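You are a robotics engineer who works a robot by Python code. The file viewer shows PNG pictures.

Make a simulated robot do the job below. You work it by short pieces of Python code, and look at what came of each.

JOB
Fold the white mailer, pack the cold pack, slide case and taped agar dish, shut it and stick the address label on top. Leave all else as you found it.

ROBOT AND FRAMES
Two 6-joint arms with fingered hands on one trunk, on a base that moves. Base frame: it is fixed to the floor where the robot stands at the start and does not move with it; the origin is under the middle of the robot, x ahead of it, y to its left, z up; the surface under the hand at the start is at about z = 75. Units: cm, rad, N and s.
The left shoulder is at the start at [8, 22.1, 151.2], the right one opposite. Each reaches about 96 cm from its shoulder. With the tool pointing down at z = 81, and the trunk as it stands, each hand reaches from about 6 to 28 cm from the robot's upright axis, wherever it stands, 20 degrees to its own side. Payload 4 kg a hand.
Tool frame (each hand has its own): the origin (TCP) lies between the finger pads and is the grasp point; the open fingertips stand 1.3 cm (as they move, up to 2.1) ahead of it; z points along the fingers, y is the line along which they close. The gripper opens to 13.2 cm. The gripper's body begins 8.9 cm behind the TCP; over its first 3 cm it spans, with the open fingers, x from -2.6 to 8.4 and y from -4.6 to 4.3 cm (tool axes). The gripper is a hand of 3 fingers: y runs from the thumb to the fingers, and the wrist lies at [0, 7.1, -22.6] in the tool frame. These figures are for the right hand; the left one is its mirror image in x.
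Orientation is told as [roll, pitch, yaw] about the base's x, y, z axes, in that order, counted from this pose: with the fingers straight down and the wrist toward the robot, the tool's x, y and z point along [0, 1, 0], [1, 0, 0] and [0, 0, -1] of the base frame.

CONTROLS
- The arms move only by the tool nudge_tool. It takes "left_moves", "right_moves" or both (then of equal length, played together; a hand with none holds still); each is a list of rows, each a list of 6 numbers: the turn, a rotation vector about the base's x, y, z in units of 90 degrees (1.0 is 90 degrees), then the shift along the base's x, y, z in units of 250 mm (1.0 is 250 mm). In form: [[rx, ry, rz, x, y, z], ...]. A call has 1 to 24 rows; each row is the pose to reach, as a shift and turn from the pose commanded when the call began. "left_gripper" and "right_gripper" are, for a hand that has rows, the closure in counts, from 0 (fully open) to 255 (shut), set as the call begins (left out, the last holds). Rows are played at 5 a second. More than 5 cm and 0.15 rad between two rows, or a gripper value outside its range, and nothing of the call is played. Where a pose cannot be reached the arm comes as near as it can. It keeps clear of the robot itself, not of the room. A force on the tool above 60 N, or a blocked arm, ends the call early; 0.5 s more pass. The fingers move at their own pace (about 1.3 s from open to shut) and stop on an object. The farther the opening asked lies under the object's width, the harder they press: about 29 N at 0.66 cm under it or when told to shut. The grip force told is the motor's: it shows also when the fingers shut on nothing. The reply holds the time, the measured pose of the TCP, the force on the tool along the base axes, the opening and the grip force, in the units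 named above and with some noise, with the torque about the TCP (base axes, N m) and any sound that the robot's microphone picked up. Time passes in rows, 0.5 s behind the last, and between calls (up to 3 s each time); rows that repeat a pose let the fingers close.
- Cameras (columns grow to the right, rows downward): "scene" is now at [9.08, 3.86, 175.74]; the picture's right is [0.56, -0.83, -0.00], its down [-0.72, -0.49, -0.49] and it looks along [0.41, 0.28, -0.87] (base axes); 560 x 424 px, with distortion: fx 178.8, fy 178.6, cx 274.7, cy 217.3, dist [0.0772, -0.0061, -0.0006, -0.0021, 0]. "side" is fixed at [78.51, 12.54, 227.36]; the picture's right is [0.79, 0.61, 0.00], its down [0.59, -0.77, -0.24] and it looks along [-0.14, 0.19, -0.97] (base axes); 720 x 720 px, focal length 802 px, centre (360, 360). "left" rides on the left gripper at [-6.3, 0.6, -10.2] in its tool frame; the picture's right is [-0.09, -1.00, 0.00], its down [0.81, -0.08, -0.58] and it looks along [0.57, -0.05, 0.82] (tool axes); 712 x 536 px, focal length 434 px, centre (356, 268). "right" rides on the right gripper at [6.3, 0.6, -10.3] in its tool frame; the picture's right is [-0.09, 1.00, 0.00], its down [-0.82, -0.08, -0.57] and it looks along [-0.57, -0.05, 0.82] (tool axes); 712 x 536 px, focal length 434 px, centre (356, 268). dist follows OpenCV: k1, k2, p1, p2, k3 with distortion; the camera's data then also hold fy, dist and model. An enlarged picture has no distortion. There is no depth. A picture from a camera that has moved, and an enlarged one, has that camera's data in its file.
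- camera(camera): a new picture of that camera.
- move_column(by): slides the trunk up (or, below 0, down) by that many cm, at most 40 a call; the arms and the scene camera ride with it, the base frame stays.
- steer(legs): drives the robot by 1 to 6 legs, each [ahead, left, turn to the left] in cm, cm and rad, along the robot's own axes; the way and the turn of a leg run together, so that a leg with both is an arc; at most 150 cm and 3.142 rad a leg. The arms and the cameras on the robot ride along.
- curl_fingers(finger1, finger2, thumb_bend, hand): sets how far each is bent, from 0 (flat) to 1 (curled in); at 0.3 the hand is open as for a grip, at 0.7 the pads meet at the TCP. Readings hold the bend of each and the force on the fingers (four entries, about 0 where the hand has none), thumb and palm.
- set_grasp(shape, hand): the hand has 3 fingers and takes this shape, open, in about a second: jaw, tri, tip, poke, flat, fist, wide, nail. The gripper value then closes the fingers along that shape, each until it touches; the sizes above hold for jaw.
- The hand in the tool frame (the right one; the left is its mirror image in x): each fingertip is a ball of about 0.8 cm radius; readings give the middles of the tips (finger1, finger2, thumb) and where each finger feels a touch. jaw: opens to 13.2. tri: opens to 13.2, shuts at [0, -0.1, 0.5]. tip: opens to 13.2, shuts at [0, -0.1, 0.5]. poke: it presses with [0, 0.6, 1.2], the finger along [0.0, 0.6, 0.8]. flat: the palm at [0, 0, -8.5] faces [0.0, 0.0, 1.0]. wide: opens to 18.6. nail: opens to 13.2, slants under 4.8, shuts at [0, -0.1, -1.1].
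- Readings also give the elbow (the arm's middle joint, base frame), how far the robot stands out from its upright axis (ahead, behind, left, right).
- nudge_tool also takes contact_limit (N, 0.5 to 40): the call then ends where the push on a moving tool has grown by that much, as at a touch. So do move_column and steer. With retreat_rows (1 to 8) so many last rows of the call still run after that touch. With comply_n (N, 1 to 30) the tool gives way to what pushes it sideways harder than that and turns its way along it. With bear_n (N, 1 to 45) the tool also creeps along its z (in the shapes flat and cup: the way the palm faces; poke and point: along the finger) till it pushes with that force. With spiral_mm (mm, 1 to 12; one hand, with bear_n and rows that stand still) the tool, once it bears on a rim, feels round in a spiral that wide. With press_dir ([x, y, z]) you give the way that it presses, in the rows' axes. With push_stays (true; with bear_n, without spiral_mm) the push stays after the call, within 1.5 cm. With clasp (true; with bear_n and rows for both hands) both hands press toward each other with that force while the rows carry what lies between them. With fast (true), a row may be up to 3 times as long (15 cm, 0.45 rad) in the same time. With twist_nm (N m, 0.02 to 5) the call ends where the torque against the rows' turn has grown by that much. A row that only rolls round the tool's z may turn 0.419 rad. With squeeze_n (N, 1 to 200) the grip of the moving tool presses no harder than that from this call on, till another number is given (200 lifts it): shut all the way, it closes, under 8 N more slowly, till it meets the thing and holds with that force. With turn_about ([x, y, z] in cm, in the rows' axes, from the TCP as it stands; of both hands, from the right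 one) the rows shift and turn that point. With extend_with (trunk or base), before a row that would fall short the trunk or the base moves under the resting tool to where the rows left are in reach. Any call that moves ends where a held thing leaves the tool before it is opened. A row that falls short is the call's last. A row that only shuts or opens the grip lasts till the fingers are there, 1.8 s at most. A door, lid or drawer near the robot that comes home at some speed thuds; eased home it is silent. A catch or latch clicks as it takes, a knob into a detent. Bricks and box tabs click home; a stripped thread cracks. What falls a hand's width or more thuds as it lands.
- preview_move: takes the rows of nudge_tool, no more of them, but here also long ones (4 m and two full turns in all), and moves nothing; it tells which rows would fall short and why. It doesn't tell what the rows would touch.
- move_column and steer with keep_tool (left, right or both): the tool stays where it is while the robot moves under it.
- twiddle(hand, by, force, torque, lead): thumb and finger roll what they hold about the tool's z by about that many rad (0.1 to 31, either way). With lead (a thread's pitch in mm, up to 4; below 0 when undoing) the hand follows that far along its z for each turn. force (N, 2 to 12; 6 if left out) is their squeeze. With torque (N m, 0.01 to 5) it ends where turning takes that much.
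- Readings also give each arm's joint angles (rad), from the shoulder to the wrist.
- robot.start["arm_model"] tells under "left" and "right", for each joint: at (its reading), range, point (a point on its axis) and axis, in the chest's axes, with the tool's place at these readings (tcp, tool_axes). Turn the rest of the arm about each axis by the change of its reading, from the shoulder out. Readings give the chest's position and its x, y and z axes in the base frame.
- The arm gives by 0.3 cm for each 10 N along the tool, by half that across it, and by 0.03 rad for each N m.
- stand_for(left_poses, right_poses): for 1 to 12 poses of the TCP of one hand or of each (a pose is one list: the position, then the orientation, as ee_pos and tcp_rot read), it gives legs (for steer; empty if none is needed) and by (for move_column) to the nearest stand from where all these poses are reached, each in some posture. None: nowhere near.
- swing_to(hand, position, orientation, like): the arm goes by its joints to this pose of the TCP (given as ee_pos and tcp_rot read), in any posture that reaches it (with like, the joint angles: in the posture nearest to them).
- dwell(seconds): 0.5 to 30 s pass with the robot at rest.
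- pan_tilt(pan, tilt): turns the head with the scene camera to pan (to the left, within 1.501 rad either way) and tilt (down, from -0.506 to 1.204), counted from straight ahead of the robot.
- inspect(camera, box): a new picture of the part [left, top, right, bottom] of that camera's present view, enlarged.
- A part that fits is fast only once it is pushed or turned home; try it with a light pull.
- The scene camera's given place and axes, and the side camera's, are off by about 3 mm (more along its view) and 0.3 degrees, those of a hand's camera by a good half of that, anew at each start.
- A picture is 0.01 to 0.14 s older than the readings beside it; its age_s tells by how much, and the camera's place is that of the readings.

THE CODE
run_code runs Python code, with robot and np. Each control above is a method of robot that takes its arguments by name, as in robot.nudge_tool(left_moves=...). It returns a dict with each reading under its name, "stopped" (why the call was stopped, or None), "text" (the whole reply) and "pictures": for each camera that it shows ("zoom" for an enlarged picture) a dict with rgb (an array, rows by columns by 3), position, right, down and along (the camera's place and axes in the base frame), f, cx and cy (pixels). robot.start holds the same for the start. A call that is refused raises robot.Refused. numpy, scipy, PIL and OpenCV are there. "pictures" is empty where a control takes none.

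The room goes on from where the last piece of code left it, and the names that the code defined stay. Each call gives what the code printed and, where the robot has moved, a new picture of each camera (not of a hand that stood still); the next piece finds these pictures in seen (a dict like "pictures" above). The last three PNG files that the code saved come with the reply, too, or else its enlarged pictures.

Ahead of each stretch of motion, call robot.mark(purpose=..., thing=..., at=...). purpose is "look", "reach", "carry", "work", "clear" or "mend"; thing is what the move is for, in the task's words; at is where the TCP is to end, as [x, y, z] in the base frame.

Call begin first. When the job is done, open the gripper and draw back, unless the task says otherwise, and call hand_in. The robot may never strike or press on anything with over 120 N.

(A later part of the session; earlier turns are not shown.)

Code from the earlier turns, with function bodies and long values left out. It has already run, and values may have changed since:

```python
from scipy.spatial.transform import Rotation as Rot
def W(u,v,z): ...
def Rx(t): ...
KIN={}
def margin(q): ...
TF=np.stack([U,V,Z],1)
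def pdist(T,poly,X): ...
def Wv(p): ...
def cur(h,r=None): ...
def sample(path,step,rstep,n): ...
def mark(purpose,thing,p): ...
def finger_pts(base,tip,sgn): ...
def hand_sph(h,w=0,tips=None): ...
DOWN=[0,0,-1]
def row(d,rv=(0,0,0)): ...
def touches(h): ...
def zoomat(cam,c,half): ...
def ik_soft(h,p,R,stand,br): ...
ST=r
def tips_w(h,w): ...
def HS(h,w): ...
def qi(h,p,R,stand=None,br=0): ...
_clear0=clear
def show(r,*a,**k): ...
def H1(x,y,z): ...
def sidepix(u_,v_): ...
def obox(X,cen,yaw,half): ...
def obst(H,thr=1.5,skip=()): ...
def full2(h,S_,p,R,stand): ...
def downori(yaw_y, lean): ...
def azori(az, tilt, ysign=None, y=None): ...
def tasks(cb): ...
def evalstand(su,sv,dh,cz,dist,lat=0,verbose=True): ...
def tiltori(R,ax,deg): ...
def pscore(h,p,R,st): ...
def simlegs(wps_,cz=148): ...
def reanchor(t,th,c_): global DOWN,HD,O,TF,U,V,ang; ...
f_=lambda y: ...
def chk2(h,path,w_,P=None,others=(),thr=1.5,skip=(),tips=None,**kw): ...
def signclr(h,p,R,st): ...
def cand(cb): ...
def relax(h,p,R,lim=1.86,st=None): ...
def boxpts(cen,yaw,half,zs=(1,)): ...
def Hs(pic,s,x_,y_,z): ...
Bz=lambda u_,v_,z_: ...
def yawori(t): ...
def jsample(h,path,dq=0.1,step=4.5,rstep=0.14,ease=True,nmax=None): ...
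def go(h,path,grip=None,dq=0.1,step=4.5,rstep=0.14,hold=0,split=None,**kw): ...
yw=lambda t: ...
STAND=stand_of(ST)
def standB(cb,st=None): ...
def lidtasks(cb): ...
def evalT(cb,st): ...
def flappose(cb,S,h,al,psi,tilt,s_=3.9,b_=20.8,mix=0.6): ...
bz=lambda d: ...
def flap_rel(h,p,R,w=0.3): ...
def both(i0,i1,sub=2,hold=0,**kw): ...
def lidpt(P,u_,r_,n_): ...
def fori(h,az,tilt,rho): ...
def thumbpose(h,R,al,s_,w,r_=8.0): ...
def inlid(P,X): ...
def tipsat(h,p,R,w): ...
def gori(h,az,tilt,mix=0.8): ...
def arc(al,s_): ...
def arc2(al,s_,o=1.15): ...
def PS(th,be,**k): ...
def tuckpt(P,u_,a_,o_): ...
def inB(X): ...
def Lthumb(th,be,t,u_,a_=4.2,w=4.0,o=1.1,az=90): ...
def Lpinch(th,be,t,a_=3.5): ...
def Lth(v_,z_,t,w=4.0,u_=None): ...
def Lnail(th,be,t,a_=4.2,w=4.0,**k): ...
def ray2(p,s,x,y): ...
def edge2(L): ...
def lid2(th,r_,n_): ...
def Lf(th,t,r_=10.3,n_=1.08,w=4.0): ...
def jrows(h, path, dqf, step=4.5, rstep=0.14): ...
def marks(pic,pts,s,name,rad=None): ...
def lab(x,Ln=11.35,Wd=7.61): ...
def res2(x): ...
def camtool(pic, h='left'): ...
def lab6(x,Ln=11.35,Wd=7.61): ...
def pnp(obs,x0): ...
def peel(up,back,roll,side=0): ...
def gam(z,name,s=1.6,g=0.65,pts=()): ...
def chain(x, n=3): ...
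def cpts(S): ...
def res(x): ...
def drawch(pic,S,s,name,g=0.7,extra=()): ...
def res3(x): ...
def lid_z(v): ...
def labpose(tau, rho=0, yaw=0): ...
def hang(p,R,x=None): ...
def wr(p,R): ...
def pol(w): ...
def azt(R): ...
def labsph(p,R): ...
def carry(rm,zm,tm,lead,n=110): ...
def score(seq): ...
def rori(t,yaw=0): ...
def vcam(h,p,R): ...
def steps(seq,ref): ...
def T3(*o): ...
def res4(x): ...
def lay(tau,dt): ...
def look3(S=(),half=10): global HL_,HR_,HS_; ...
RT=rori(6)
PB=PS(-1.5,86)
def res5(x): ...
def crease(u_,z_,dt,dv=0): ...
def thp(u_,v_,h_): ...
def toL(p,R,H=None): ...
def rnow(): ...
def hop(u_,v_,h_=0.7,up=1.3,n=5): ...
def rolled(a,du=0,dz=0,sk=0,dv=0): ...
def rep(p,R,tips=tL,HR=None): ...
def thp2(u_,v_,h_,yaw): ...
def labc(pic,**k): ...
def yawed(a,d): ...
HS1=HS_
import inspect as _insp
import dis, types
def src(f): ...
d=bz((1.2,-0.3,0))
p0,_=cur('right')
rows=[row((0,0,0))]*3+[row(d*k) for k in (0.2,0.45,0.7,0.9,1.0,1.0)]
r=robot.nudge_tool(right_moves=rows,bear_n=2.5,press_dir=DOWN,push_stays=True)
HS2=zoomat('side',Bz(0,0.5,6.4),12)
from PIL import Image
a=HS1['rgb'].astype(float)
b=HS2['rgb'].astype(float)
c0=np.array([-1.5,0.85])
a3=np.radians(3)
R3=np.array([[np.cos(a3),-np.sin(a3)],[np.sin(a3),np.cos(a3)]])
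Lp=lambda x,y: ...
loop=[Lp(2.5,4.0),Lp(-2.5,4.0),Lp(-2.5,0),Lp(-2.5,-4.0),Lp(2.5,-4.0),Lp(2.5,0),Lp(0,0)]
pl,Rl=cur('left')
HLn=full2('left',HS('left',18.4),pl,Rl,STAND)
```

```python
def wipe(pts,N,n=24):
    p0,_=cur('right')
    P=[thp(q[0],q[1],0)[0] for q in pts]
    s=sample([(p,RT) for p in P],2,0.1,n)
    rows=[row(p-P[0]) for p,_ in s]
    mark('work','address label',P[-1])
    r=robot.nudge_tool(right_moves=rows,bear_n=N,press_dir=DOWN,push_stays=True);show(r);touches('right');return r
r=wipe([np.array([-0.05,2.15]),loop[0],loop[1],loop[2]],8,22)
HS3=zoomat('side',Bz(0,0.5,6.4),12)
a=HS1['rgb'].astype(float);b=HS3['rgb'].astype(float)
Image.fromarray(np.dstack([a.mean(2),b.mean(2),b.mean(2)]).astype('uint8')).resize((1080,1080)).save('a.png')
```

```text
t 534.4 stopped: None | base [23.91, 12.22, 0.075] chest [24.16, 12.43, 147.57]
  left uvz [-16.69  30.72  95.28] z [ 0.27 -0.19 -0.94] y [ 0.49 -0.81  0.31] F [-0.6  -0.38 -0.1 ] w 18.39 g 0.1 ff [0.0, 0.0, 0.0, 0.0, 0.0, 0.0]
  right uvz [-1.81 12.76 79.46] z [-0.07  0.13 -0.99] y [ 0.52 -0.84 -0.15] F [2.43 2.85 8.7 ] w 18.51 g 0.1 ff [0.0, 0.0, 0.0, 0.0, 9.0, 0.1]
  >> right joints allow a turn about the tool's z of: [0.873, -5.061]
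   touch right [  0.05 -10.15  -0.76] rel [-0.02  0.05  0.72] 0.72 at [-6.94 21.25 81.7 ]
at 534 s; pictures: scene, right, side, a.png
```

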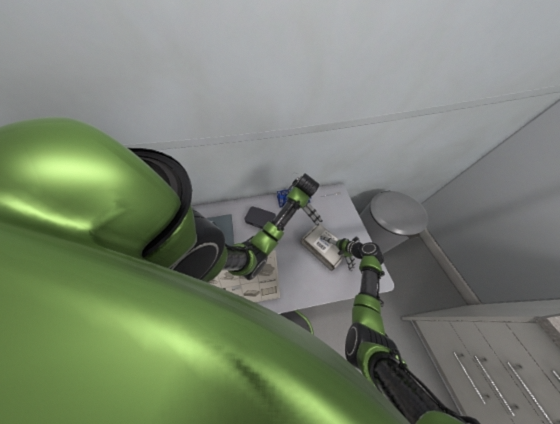

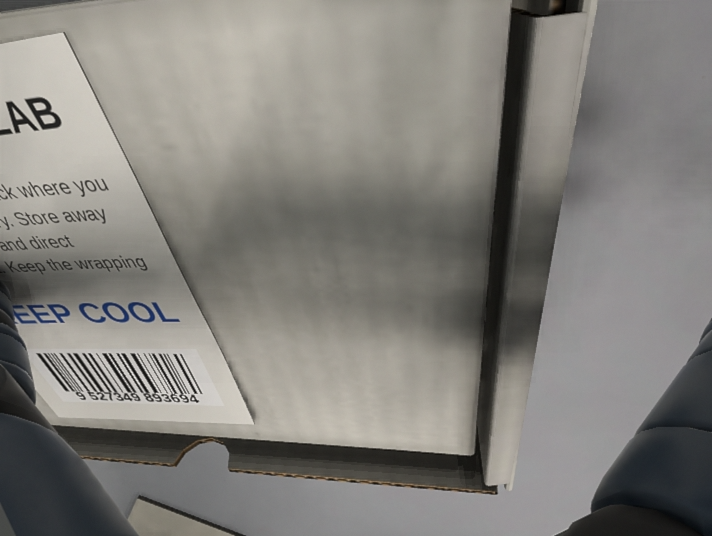

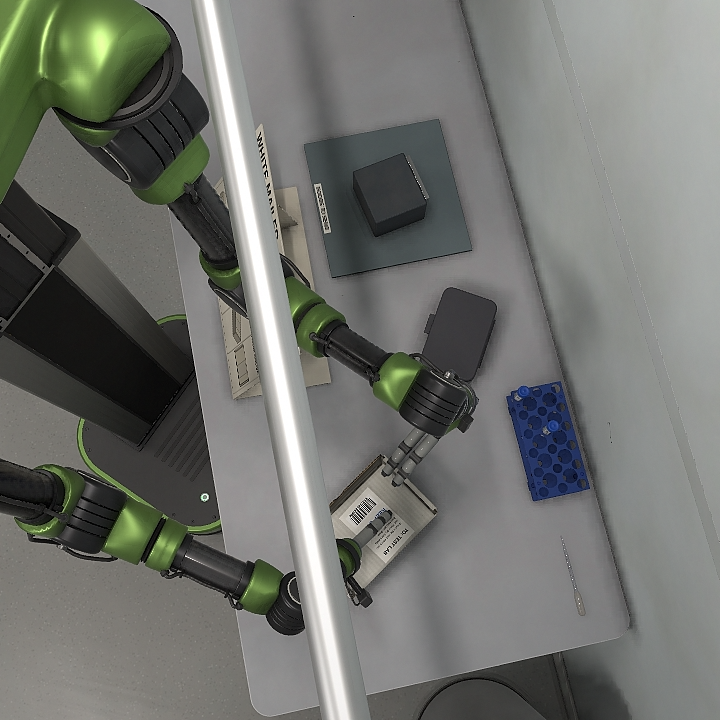

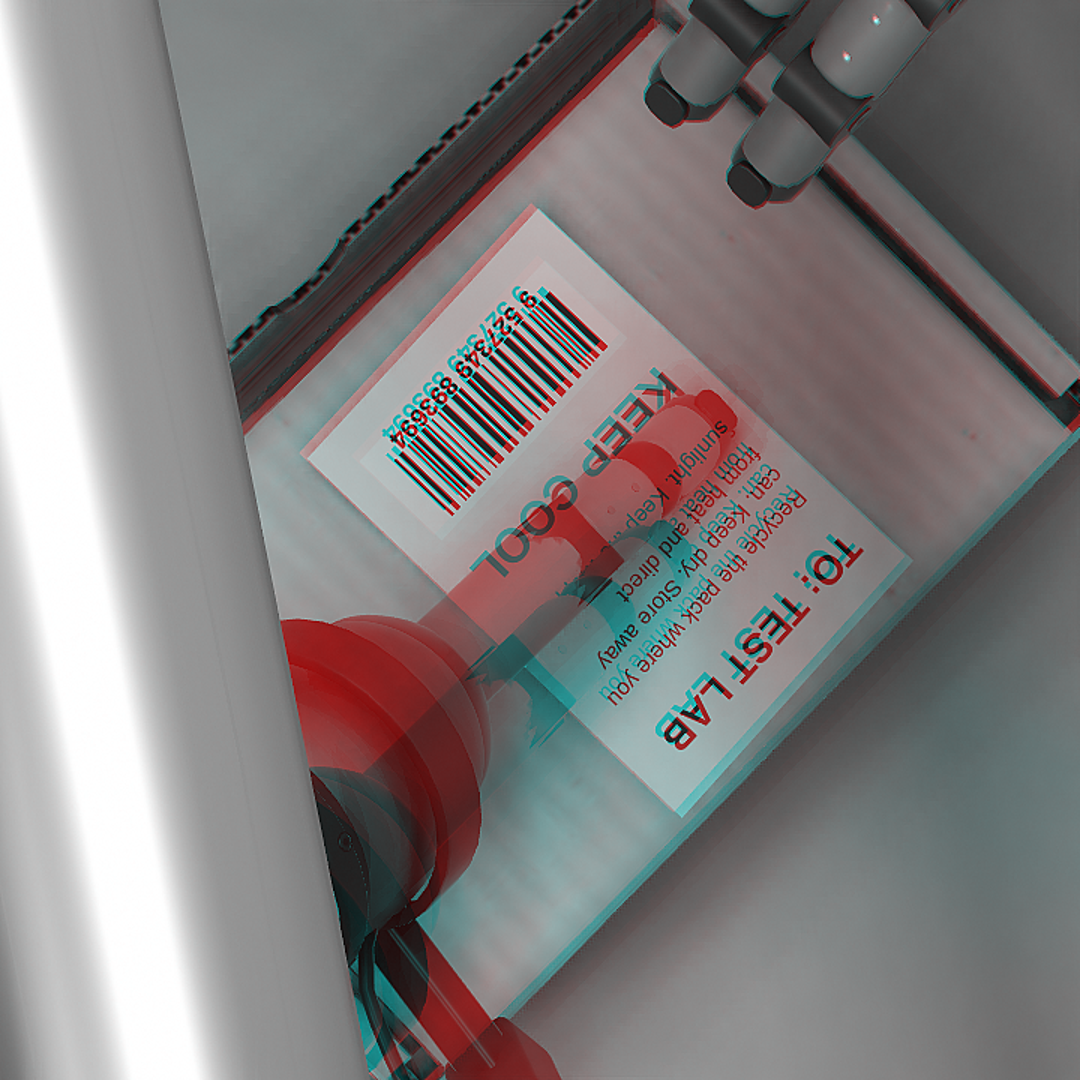

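```python
print(type(PB))
try:
    for k,v in PB.items(): print(k,np.round(v,2) if not isinstance(v,(tuple,list)) else [np.round(x,2) for x in v])
except Exception as e:
    print(e); print(PB)
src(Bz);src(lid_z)
Image.fromarray(HS3['rgb']).resize((1080,1080)).save('a.png')
Z=zoomat('scene',Bz(0,0.5,4),16);Image.fromarray(Z['rgb']).resize((1000,int(1000*Z['rgb'].shape[0]/Z['rgb'].shape[1]))).save('b.png')
HLp=robot.camera(camera='left')['pictures']['left'];Image.fromarray(HLp['rgb']).resize((1424,1072)).save('c.png')
```

```text
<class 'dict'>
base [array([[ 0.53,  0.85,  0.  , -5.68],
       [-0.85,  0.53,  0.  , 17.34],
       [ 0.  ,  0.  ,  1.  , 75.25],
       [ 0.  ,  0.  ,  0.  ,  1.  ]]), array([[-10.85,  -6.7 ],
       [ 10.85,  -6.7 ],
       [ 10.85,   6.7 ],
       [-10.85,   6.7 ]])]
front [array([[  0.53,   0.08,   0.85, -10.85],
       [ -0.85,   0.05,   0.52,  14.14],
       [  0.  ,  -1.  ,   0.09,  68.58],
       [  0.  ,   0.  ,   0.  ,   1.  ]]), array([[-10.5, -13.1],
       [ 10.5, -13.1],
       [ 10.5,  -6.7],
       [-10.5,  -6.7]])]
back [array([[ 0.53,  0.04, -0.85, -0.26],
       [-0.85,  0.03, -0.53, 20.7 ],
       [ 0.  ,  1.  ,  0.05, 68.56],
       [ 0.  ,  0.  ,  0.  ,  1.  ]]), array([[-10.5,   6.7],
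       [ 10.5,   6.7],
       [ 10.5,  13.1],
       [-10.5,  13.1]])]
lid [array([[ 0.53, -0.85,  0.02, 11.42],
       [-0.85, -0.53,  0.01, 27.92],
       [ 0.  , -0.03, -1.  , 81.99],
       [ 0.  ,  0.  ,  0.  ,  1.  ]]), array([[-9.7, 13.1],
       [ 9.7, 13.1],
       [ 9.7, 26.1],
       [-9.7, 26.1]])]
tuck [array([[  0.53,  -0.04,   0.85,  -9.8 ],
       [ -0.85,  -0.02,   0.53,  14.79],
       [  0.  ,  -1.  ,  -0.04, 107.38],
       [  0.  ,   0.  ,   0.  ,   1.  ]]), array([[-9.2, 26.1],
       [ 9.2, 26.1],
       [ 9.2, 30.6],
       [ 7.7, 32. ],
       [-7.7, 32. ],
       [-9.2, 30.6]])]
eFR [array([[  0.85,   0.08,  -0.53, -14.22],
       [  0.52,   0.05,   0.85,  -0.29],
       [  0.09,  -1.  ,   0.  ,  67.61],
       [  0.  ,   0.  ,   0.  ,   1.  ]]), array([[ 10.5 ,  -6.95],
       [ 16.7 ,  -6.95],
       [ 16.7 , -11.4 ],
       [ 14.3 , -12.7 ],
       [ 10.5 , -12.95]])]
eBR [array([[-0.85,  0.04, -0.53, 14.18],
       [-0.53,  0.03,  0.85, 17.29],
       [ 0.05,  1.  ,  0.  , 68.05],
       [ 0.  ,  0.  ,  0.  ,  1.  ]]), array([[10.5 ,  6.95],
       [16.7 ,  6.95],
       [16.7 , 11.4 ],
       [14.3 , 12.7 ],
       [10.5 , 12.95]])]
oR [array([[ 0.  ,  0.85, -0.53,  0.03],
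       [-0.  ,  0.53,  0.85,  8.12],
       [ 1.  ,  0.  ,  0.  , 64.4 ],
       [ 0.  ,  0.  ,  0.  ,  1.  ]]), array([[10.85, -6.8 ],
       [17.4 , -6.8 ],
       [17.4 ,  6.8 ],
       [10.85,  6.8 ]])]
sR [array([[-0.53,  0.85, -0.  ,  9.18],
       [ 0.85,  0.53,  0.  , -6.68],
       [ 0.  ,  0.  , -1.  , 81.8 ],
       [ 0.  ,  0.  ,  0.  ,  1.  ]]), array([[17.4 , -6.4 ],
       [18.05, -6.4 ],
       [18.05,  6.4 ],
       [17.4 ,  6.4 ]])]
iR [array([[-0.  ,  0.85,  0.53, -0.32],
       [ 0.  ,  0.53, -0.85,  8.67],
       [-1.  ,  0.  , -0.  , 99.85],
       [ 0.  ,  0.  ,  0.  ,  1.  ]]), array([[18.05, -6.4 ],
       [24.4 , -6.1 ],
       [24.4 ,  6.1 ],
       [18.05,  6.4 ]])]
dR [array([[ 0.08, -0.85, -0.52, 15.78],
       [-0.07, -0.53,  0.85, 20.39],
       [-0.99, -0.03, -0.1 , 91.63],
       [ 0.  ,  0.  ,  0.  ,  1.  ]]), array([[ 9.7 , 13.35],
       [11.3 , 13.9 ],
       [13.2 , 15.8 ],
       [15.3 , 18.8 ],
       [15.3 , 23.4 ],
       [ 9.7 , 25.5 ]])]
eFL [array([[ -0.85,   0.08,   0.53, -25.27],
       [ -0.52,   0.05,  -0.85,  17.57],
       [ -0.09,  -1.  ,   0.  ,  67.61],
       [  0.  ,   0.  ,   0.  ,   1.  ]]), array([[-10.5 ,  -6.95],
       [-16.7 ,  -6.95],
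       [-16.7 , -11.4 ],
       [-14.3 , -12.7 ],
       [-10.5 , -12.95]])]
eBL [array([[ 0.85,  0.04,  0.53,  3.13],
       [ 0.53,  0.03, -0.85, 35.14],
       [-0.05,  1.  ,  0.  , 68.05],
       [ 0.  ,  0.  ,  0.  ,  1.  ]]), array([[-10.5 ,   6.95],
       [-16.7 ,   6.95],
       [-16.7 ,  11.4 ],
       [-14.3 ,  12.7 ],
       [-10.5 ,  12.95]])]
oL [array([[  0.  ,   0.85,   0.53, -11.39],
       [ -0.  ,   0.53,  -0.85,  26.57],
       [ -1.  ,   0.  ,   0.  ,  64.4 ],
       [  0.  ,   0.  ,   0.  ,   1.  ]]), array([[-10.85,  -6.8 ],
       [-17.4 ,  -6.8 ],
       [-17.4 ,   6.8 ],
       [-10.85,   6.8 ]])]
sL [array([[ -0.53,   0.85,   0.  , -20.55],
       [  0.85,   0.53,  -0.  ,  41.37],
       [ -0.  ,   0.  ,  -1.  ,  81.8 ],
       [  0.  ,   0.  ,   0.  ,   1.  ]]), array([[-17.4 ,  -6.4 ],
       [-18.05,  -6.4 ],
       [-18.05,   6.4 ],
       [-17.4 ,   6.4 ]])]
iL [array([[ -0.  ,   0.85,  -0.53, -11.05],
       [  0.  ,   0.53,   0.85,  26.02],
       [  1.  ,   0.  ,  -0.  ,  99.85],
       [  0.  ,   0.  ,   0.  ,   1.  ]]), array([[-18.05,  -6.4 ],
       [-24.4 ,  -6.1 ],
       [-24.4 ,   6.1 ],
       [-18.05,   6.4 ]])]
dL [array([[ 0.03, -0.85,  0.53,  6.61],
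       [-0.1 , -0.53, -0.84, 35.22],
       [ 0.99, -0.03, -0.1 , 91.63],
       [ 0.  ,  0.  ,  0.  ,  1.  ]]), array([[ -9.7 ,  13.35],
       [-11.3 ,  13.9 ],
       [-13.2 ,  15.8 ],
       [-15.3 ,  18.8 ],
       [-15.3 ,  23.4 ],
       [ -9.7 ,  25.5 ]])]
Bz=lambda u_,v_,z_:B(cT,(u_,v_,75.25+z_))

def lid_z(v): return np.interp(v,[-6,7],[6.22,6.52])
at 534 s; pictures: a.png, b.png, c.png
```

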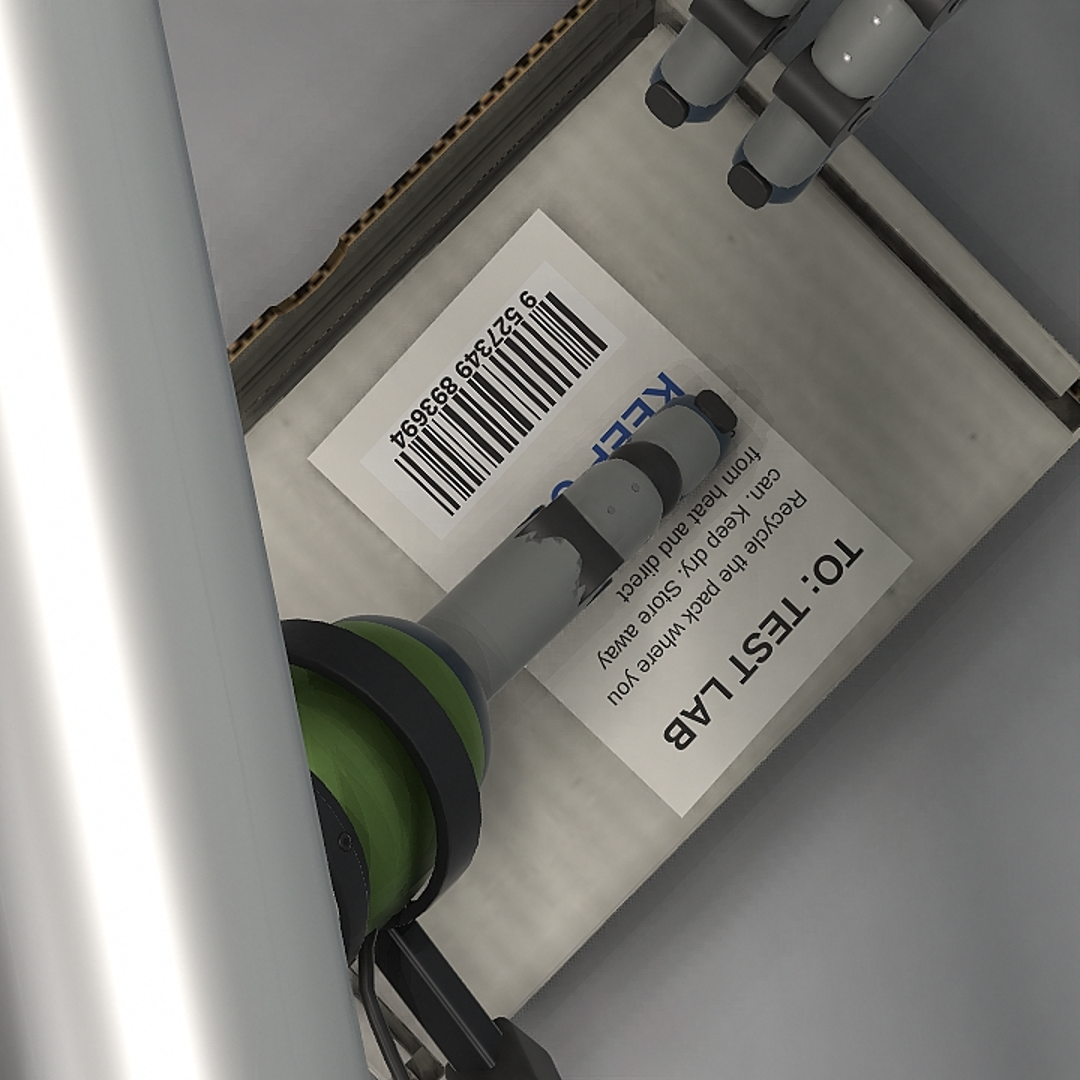

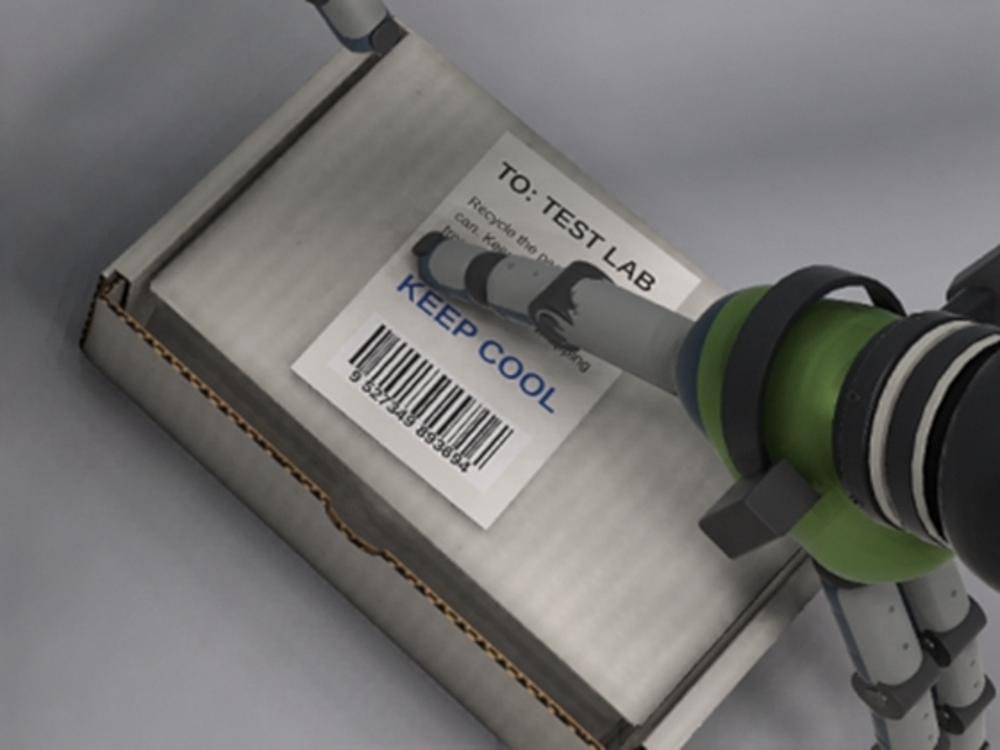

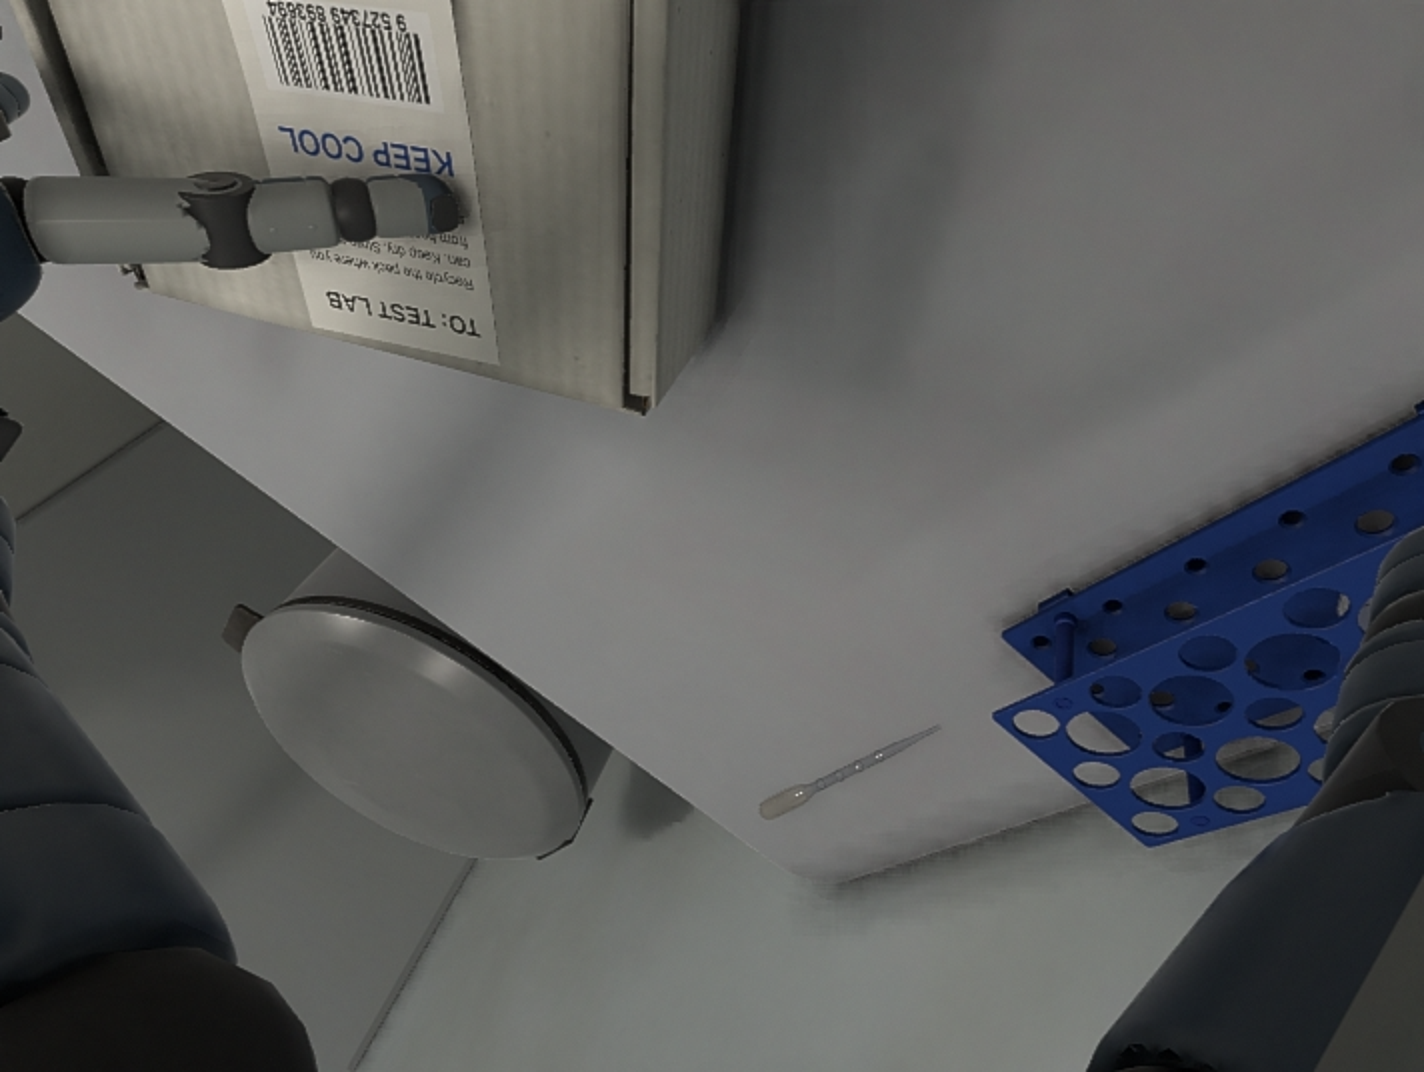

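```python
sh=np.array([0,0.25])
r=wipe([np.array([-4.0,0.97]),loop[5]+sh,loop[4]+sh,loop[3]+sh],8.5,24)
HS4=zoomat('side',Bz(0,0.5,6.4),12)
a=HS3['rgb'].astype(float);b=HS4['rgb'].astype(float)
Image.fromarray(np.dstack([a.mean(2),b.mean(2),b.mean(2)]).astype('uint8')).resize((1080,1080)).save('a.png')
```

```text
Traceback (most recent call last):
  File "code346", line 7, in wipe
    mark('work','address label',P[-1])
    ~~~~^^^^^^^^^^^^^^^^^^^^^^^^^^^^^^
  File "code20", line 68, in mark
    def mark(purpose,thing,p): robot.mark(purpose=purpose,thing=thing,at=[float(x) for x in Wv(p)])
                                                                                            ~~^^^
  File "code15", line 7, in Wv
    def Wv(p): return W(*p)
                      ~^^^^
  File "code5", line 7, in W
    def W(u,v,z): return O+u*U+v*V+z*Z
                                   ~^~
TypeError: unsupported operand type(s) for *: 'float' and 'dict'
at 534 s; pictures: none, as the robot has not moved
```

```python
Z=np.array([0.,0.,1.])
mine={'a','b','d','c0','a3','R3','Lp','loop','pl','Rl','sh','src','rows','p0','p','R','q','n','f','k','v','HLn','HLp','wipe','r','Z'}
def gl(code):
    s={i.argval for i in dis.get_instructions(code) if i.opname in('LOAD_GLOBAL','LOAD_NAME')}
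    for c in code.co_consts:
        if isinstance(c,types.CodeType): s|=gl(c)
    return s
for n_,f_ in list(globals().items()):
    if isinstance(f_,types.FunctionType) and f_.__code__.co_filename.startswith('code'):
        g_=gl(f_.__code__)&mine
        if g_: print(n_,g_)
print(W(1,2,80),TF)
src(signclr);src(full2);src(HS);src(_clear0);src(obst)
```

```text
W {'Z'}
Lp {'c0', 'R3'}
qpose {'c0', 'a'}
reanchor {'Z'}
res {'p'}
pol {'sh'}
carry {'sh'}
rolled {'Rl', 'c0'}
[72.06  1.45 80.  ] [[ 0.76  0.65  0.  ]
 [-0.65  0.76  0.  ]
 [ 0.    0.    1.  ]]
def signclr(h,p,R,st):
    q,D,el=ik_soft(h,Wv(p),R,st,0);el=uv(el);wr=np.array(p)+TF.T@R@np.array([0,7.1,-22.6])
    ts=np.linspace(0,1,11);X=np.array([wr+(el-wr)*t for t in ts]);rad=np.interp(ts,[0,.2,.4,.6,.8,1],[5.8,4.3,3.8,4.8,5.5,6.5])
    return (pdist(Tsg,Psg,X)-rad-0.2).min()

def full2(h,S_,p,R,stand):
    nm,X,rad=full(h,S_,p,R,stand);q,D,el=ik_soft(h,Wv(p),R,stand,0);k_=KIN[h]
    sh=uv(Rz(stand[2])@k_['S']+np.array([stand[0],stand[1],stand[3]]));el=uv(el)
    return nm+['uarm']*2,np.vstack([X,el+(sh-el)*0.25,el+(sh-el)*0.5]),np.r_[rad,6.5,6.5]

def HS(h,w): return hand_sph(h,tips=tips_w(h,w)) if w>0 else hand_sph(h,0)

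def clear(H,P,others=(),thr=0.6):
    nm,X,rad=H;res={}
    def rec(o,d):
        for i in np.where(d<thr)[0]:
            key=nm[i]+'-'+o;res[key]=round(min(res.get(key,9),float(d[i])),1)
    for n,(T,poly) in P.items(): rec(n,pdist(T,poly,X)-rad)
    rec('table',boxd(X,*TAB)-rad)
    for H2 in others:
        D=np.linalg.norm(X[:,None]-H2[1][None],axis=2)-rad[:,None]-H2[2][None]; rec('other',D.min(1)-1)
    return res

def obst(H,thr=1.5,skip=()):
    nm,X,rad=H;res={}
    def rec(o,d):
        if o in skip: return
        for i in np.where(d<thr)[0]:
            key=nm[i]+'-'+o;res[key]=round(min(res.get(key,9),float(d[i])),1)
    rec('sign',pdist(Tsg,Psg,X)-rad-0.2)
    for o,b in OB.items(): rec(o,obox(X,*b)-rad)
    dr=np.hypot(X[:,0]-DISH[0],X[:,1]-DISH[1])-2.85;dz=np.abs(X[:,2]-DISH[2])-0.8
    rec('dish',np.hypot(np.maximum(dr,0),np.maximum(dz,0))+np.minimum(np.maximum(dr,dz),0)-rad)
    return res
at 534 s; pictures: none, as the robot has not moved
```

```python
shv=np.array([0,0.25])
r=wipe([np.array([-4.0,0.97]),loop[5]+shv,loop[4]+shv,loop[3]+shv],8.5,24)
HS4=zoomat('side',Bz(0,0.5,6.4),12)
def diffpic(A_,B_,fn):
    a_=A_['rgb'].astype(float).mean(2);b_=B_['rgb'].astype(float).mean(2);b_*=np.median(a_)/np.median(b_)
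    Image.fromarray(np.clip(np.dstack([a_,b_,b_]),0,255).astype('uint8')).resize((1080,1080)).save(fn)
diffpic(HS3,HS4,'a.png')
```

```text
t 539.7 stopped: None | base [23.91, 12.22, 0.075] chest [24.14, 12.43, 147.57]
  left uvz [-16.67  30.68  95.31] z [ 0.27 -0.19 -0.94] y [ 0.49 -0.81  0.31] F [-0.01 -0.14 -0.1 ] w 18.39 g 0.1 ff [0.1, 0.0, 0.0, 0.0, 0.0, 0.1]
  right uvz [-4.97 10.26 79.06] z [-0.08  0.12 -0.99] y [ 0.53 -0.84 -0.14] F [ 1.43 -2.46  7.7 ] w 18.59 g 0.0 ff [0.1, 0.0, 0.0, 0.0, 8.1, 0.0]
  >> right joints allow a turn about the tool's z of: [0.873, -5.061]
   touch right [ -0.02 -10.16  -0.91] rel [0.02 0.1  0.53] 0.54 at [-10.26  18.65  81.43]
at 540 s; pictures: scene, right, side, a.png
```

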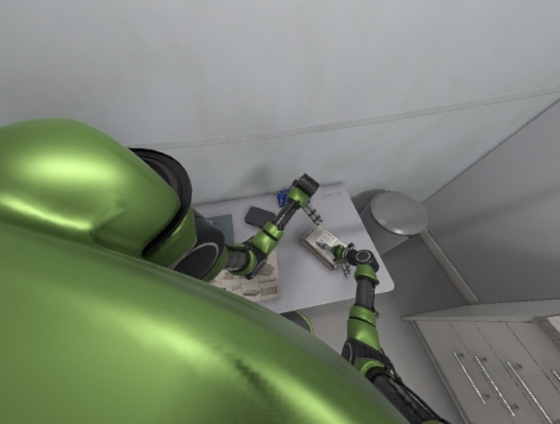

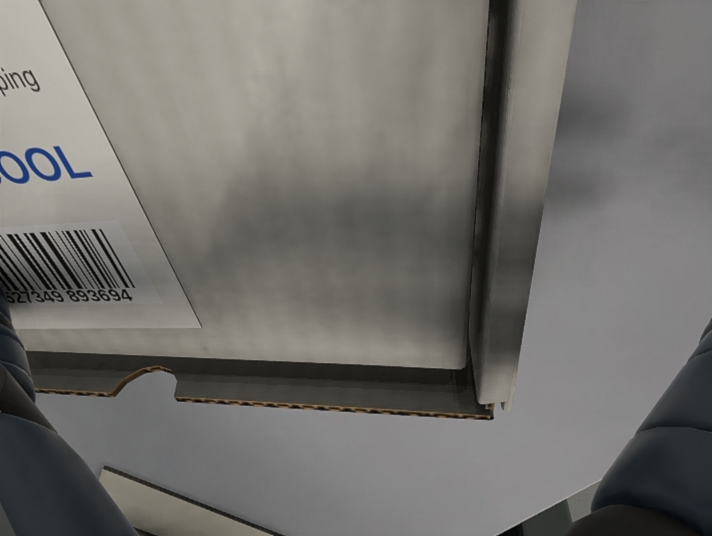

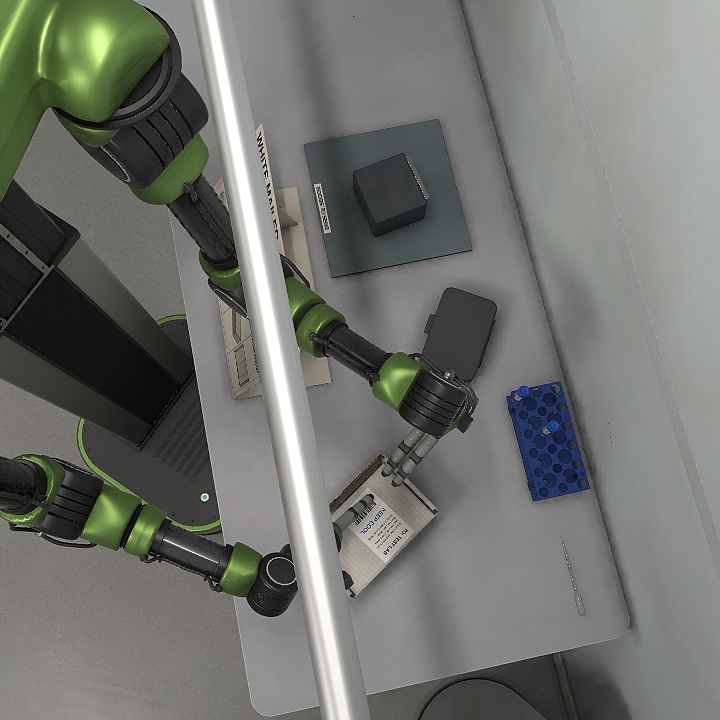

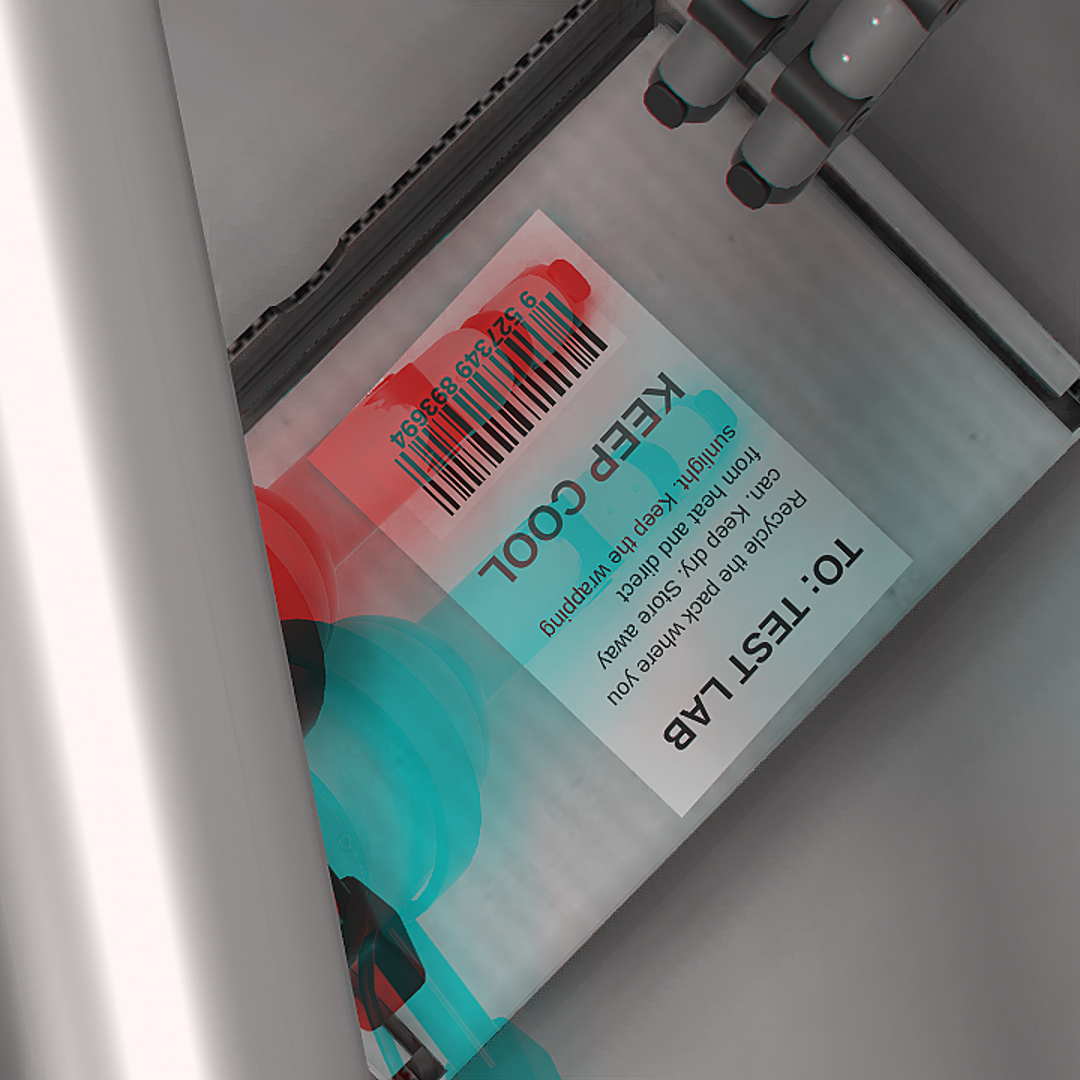

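```python
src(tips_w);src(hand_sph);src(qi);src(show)
for w_ in (18.6,16.5,15,13.7): print(w_,np.round(tips_w('right',w_),2).tolist())
print(STAND, ST['right_joints'] if 'right_joints' in ST else [k for k in ST if 'right' in k])
print(KIN['right'].keys())
```

```text
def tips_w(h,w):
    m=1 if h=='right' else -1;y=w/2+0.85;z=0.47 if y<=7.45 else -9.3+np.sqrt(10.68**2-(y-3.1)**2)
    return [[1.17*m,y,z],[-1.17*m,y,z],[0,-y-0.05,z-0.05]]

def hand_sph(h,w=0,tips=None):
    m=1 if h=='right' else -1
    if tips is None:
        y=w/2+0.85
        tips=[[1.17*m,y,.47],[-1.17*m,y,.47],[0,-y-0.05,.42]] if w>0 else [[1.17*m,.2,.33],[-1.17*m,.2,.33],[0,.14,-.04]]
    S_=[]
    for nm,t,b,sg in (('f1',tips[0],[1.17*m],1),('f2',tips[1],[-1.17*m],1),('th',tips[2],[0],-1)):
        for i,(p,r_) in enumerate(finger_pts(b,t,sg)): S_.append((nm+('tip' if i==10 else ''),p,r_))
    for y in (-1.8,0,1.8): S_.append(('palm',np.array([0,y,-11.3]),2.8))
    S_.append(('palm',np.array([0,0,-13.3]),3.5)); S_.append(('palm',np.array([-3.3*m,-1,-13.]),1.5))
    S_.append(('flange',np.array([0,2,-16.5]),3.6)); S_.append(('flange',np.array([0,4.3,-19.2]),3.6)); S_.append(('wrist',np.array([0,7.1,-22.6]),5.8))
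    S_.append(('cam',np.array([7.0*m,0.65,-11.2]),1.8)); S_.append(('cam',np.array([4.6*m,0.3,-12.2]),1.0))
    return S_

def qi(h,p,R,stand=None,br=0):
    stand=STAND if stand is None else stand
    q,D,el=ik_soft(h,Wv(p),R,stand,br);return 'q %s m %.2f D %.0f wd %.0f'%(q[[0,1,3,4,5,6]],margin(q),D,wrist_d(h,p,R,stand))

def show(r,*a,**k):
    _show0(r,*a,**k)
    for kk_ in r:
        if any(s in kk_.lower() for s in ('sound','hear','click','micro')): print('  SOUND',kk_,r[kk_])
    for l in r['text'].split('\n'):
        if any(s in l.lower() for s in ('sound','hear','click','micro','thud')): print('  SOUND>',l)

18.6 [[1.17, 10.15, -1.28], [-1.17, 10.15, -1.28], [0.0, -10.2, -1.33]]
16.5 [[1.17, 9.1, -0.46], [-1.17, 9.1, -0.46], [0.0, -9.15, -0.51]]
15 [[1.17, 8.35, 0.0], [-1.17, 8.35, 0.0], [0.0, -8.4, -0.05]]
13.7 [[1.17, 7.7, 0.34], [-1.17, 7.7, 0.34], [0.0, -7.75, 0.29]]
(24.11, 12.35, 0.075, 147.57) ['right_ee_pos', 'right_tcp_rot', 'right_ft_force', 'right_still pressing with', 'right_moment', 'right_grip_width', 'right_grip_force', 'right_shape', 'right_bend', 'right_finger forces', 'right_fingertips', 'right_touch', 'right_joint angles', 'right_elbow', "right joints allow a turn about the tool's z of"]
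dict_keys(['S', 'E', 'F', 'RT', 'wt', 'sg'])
at 540 s; pictures: none, as the robot has not moved
```

```python
def Rbox(yaw,tilt=0,lean=0):
    # tool y along box direction at 'yaw' deg from +u, z down; tilt about tool x, lean about tool y
    y_=bz((np.cos(np.radians(yaw)),np.sin(np.radians(yaw)),0));z_=np.array([0,0,-1.]);x_=np.cross(y_,z_)
    Rw=np.c_[x_,y_,z_]
    return Rw@Rot.from_euler('xy',[tilt,lean],degrees=True).as_matrix()
pR,RRc=cur('right');pL_,RL_=cur('left')
print(RRc,RT)
# orientation convention: R in base frame
def RB(yaw,tilt=0,lean=0): return TF@Rbox(yaw,tilt,lean)
print(RB(0))
HRn=full2('right',HS('right',18.6),pR,RT,STAND)
for h in ('right','left'):
  for yaw in (90,-90):
    for u_ in ((4.5,0) if h=='right' else (-4.5,)):
      for lean in (-15,0,15):
        p_=Bz(u_,0,5.3);R_=RB(yaw,0,lean)
        H_=full2(h,HS(h,18.4),p_,R_,STAND)
        print(h,yaw,u_,lean,qi(h,p_,R_),'sign %.1f'%signclr(h,p_,R_,STAND),obst(H_,3),toL(p_,R_,HLn) if h=='right' else '')
print(ST['right_joint angles'])
```

```text
[[ 0.99 -0.14  0.02]
 [-0.14 -0.98  0.14]
 [ 0.   -0.14 -0.99]] [[ 0.99 -0.14  0.01]
 [-0.14 -0.98  0.1 ]
 [ 0.   -0.1  -0.99]]
[[ 0.99 -0.15  0.  ]
 [-0.15 -0.99  0.  ]
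 [ 0.    0.   -1.  ]]
right 90 4.5 -15 q [-0.41  0.73  0.35  0.23 -1.79  0.7 ] m 0.05 D 73 wd 58 sign 25.6 {} (np.float64(4.5), 'f2tip', 'wrist')
right 90 4.5 0 q [-0.33  0.56  0.67  0.36 -1.84  0.54] m 0.17 D 70 wd 54 sign 27.4 {} (np.float64(7.2), 'f2tip', 'cam')
right 90 4.5 15 q [-0.23  0.44  0.84  0.5  -1.84  0.35] m 0.16 D 69 wd 51 sign 29.8 {} (np.float64(8.4), 'f2tip', 'cam')
right 90 0 -15 q [-0.47  0.76  0.35  0.27 -1.8   0.76] m 0.05 D 75 wd 60 sign 23.8 {} (np.float64(1.5), 'f2tip', 'flange')
right 90 0 0 q [-0.39  0.73  0.35  0.39 -1.68  0.54] m 0.05 D 72 wd 57 sign 26.4 {} (np.float64(4.6), 'f2tip', 'flange')
right 90 0 15 q [-0.31  0.54  0.68  0.53 -1.75  0.38] m 0.26 D 70 wd 54 sign 27.9 {} (np.float64(5.3), 'f2tip', 'cam')
right -90 4.5 -15 q [-0.39  0.05  1.39 -0.31 -0.75 -2.28] m 0.72 D 60 wd 39 sign 22.6 {} (np.float64(11.8), 'f2tip', 'palm')
right -90 4.5 0 q [-0.5   0.15  1.3  -0.55 -0.96 -2.21] m 0.79 D 62 wd 43 sign 18.7 {} (np.float64(6.8), 'f1tip', 'wrist')
right -90 4.5 15 q [-0.59  0.28  1.09 -0.74 -1.12 -2.17] m 0.79 D 65 wd 47 sign 15.6 {} (np.float64(1.4), 'f1tip', 'wrist')
right -90 0 -15 q [-0.48  0.13  1.3  -0.39 -0.76 -2.16] m 0.85 D 62 wd 42 sign 19.5 {} (np.float64(7.9), 'f1tip', 'wrist')
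right -90 0 0 q [-0.57  0.24  1.17 -0.59 -0.97 -2.11] m 0.87 D 64 wd 46 sign 16.3 {} (np.float64(2.8), 'f1tip', 'wrist')
right -90 0 15 q [-0.65  0.4   0.92 -0.77 -1.12 -2.08] m 0.62 D 68 wd 50 sign 13.7 {} (np.float64(-1.7), 'f1', 'wrist')
left 90 -4.5 -15 q [-0.22  0.72  0.35  0.2  -1.79 -0.13] m 0.05 D 72 wd 56 sign 14.0 {} 
left 90 -4.5 0 q [-0.32  0.71  0.39  0.07 -1.8   0.09] m 0.09 D 72 wd 56 sign 14.1 {} 
left 90 -4.5 15 q [-0.43  0.73  0.35 -0.07 -1.82  0.31] m 0.05 D 73 wd 57 sign 15.2 {} 
left -90 -4.5 -15 q [-0.49  0.17  1.24 -0.52 -0.82 -2.73] m 0.27 D 63 wd 43 sign 4.2 {} 
left -90 -4.5 0 q [-0.36  0.13  1.32 -0.13 -0.75 -2.95] m 0.06 D 61 wd 42 sign 2.2 {'arm-sign': 2.2} 
left -90 -4.5 15 q [-0.22  0.13  1.3   0.3  -0.73  3.08] m -0.08 D 62 wd 42 sign 1.0 {'arm-sign': 1.0} 
[-0.194, 0.059, 0.0, 1.332, 0.848, -1.14, 1.714]
at 540 s; pictures: none, as the robot has not moved
```

```python
best=[]
for u_ in (2.5,3.5,4.5):
  for lean in (5,10,15,20):
    for tilt in (-6,-3,0,3,6):
        p_=Bz(u_,0,5.0);R_=RB(90,tilt,lean)
        q_,D_,el_=ik_soft('right',Wv(p_),R_,STAND,0)
        p2_=p_+np.array([0,0,5.]);q2_,_,_=ik_soft('right',Wv(p2_),R_,STAND,0)
        best.append((round(min(margin(q_),margin(q2_)),2),u_,lean,tilt,toL(p_,R_,HLn)[0],toL(p2_,R_,HLn)[0],q_.round(2)))
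for b_ in sorted(best,key=lambda t:-t[0])[:25]: print(b_)
print([ (np.round(p_,1).tolist(),r_) for p_,r_ in finger_pts([1.17],tips_w('right',15)[0],1)])
```

```text
(np.float64(0.12), 2.5, 20, -6, np.float64(7.5), np.float64(5.3), array([-0.25,  0.36,  0.  ,  0.96,  0.54, -1.74,  0.34]))
(np.float64(0.1), 2.5, 15, -6, np.float64(6.9), np.float64(4.3), array([-0.28,  0.39,  0.  ,  0.94,  0.49, -1.76,  0.41]))
(np.float64(0.1), 3.5, 20, -6, np.float64(8.3), np.float64(6.3), array([-0.23,  0.35,  0.  ,  0.98,  0.53, -1.76,  0.33]))
(np.float64(0.09), 2.5, 20, -3, np.float64(7.6), np.float64(5.4), array([-0.24,  0.41,  0.  ,  0.88,  0.55, -1.77,  0.32]))
(np.float64(0.09), 4.5, 20, -6, np.float64(9.1), np.float64(7.3), array([-0.21,  0.33,  0.  ,  1.01,  0.53, -1.77,  0.32]))
(np.float64(0.08), 2.5, 10, -6, np.float64(6.5), np.float64(3.4), array([-0.32,  0.42,  0.  ,  0.9 ,  0.43, -1.77,  0.48]))
(np.float64(0.08), 3.5, 15, -6, np.float64(7.6), np.float64(5.3), array([-0.27,  0.37,  0.  ,  0.97,  0.48, -1.77,  0.4 ]))
(np.float64(0.07), 2.5, 15, -3, np.float64(7.0), np.float64(4.4), array([-0.27,  0.44,  0.  ,  0.86,  0.5 , -1.78,  0.39]))
(np.float64(0.07), 3.5, 20, -3, np.float64(8.4), np.float64(6.4), array([-0.22,  0.39,  0.  ,  0.91,  0.54, -1.78,  0.31]))
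(np.float64(0.07), 4.5, 15, -6, np.float64(8.4), np.float64(6.2), array([-0.25,  0.36,  0.  ,  0.99,  0.47, -1.79,  0.39]))
(np.float64(0.06), 2.5, 5, -6, np.float64(6.3), np.float64(2.7), array([-0.35,  0.46,  0.  ,  0.85,  0.38, -1.78,  0.54]))
(np.float64(0.06), 2.5, 20, 0, np.float64(7.7), np.float64(5.5), array([-0.23,  0.46,  0.  ,  0.78,  0.56, -1.79,  0.29]))
(np.float64(0.06), 3.5, 10, -6, np.float64(7.1), np.float64(4.3), array([-0.3 ,  0.4 ,  0.  ,  0.93,  0.43, -1.79,  0.47]))
(np.float64(0.06), 4.5, 20, -3, np.float64(9.2), np.float64(7.4), array([-0.2 ,  0.38,  0.  ,  0.93,  0.54, -1.8 ,  0.3 ]))
(np.float64(0.05), 2.5, 10, -3, np.float64(6.5), np.float64(3.5), array([-0.31,  0.47,  0.  ,  0.82,  0.45, -1.79,  0.45]))
(np.float64(0.05), 2.5, 15, 0, np.float64(7.1), np.float64(4.5), array([-0.26,  0.49,  0.  ,  0.76,  0.51, -1.79,  0.36]))
(np.float64(0.05), 3.5, 5, -6, np.float64(6.8), np.float64(3.5), array([-0.33,  0.44,  0.  ,  0.88,  0.38, -1.8 ,  0.53]))
(np.float64(0.05), 3.5, 15, -3, np.float64(7.7), np.float64(5.4), array([-0.26,  0.42,  0.  ,  0.89,  0.49, -1.8 ,  0.38]))
(np.float64(0.05), 4.5, 10, -6, np.float64(7.8), np.float64(5.3), array([-0.28,  0.38,  0.  ,  0.96,  0.42, -1.8 ,  0.45]))
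(np.float64(0.04), 2.5, 5, -3, np.float64(6.3), np.float64(2.8), array([-0.34,  0.51,  0.  ,  0.76,  0.4 , -1.79,  0.51]))
(np.float64(0.04), 2.5, 20, 3, np.float64(7.8), np.float64(5.7), array([-0.22,  0.53,  0.  ,  0.67,  0.56, -1.79,  0.26]))
(np.float64(0.04), 3.5, 10, -3, np.float64(7.2), np.float64(4.4), array([-0.29,  0.45,  0.  ,  0.85,  0.44, -1.81,  0.45]))
(np.float64(0.04), 3.5, 20, 0, np.float64(8.5), np.float64(6.5), array([-0.21,  0.44,  0.  ,  0.82,  0.55, -1.8 ,  0.29]))
(np.float64(0.04), 4.5, 15, -3, np.float64(8.4), np.float64(6.3), array([-0.24,  0.4 ,  0.  ,  0.92,  0.49, -1.81,  0.37]))
(np.float64(0.03), 2.5, 10, 0, np.float64(6.7), np.float64(3.7), array([-0.3 ,  0.52,  0.  ,  0.71,  0.46, -1.79,  0.43]))
[([1.2, 3.1, -9.3], 1.0), ([1.2, 3.9, -8.3], 1.0), ([1.2, 4.7, -7.4], 1.0), ([1.2, 5.6, -6.4], 1.0), ([1.2, 6.4, -5.4], 1.1), ([1.2, 6.8, -4.3], 0.95), ([1.2, 7.1, -3.5], 0.95), ([1.2, 7.4, -2.6], 0.92), ([1.2, 7.7, -1.7], 0.85), ([1.2, 8.0, -0.9], 0.82), ([1.2, 8.4, 0.0], 0.8)]
at 540 s; pictures: none, as the robot has not moved
```

```python
PB2={k_:(v_[0].copy(),v_[1].copy()) for k_,v_ in PB.items()}
for k_ in ('lid','tuck','dR','dL'): PB2[k_][0][:3,3]+=bz((0,0.25,0))
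def rot_about(T,pt,ax,ang):
    Rm=Rot.from_rotvec(np.array(ax)*np.radians(ang)).as_matrix();T2=T.copy();T2[:3,:3]=Rm@T[:3,:3];T2[:3,3]=pt+Rm@(T[:3,3]-pt);return T2
PB2['back']=(rot_about(PB2['back'][0],Bz(0,6.7,0),bz((1,0,0)),-2.3),PB2['back'][1])
PU={'front':(rot_about(PB2['front'][0],Bz(0,-6.7,0),bz((1,0,0)),-5.0),PB2['front'][1]),'back':(rot_about(PB2['back'][0],Bz(0,6.7,0),bz((1,0,0)),5.3),PB2['back'][1])}
for P_ in (PB2,PU):
  for k_,y_ in (('front',-13.1),('back',13.1)): print(k_,inB((P_[k_][0]@np.array([0,y_,0,1]))[:3]))
RG=RB(90,-3,14)
def gaps(p_,w_,P_):
    nm,X,rad=full2('right',HS('right',w_),p_,RG,STAND)
    return [round(float((pdist(*P_[k_],X)-rad-0.15).min()),2) for k_ in ('front','back')]
for v_ in (-0.2,0,0.2,0.4):
    print(v_,[(w_,gaps(Bz(3.8,v_,4.8),w_,PU)) for w_ in (14.8,14.4,14.0)],gaps(Bz(3.8,v_,4.8),18.6,PB2),gaps(Bz(3.8,v_,4.8),15.8,PB2))
p0R,_=rnow();print(inB(p0R))
```

```text
front [[-0.   -7.29  6.37]]
back [[-0.    7.27  6.37]]
front [[-0.   -6.73  6.4 ]]
back [[0.   6.68 6.4 ]]
-0.2 [(14.8, [-0.04, -0.42]), (14.4, [-0.21, -0.59]), (14.0, [-0.37, -0.75])] [1.22, 0.96] [-0.05, -0.47]
0 [(14.8, [-0.21, -0.22]), (14.4, [-0.38, -0.39]), (14.0, [-0.54, -0.55])] [1.07, 1.12] [-0.2, -0.31]
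0.2 [(14.8, [-0.37, -0.03]), (14.4, [-0.53, -0.19]), (14.0, [-0.68, -0.35])] [0.92, 1.28] [-0.39, -0.13]
0.4 [(14.8, [-0.5, 0.16]), (14.4, [-0.64, -0.01]), (14.0, [-0.79, -0.16])] [0.74, 1.45] [-0.59, 0.05]
[[ 6.4  -3.12  3.58]]
at 540 s; pictures: none, as the robot has not moved
```

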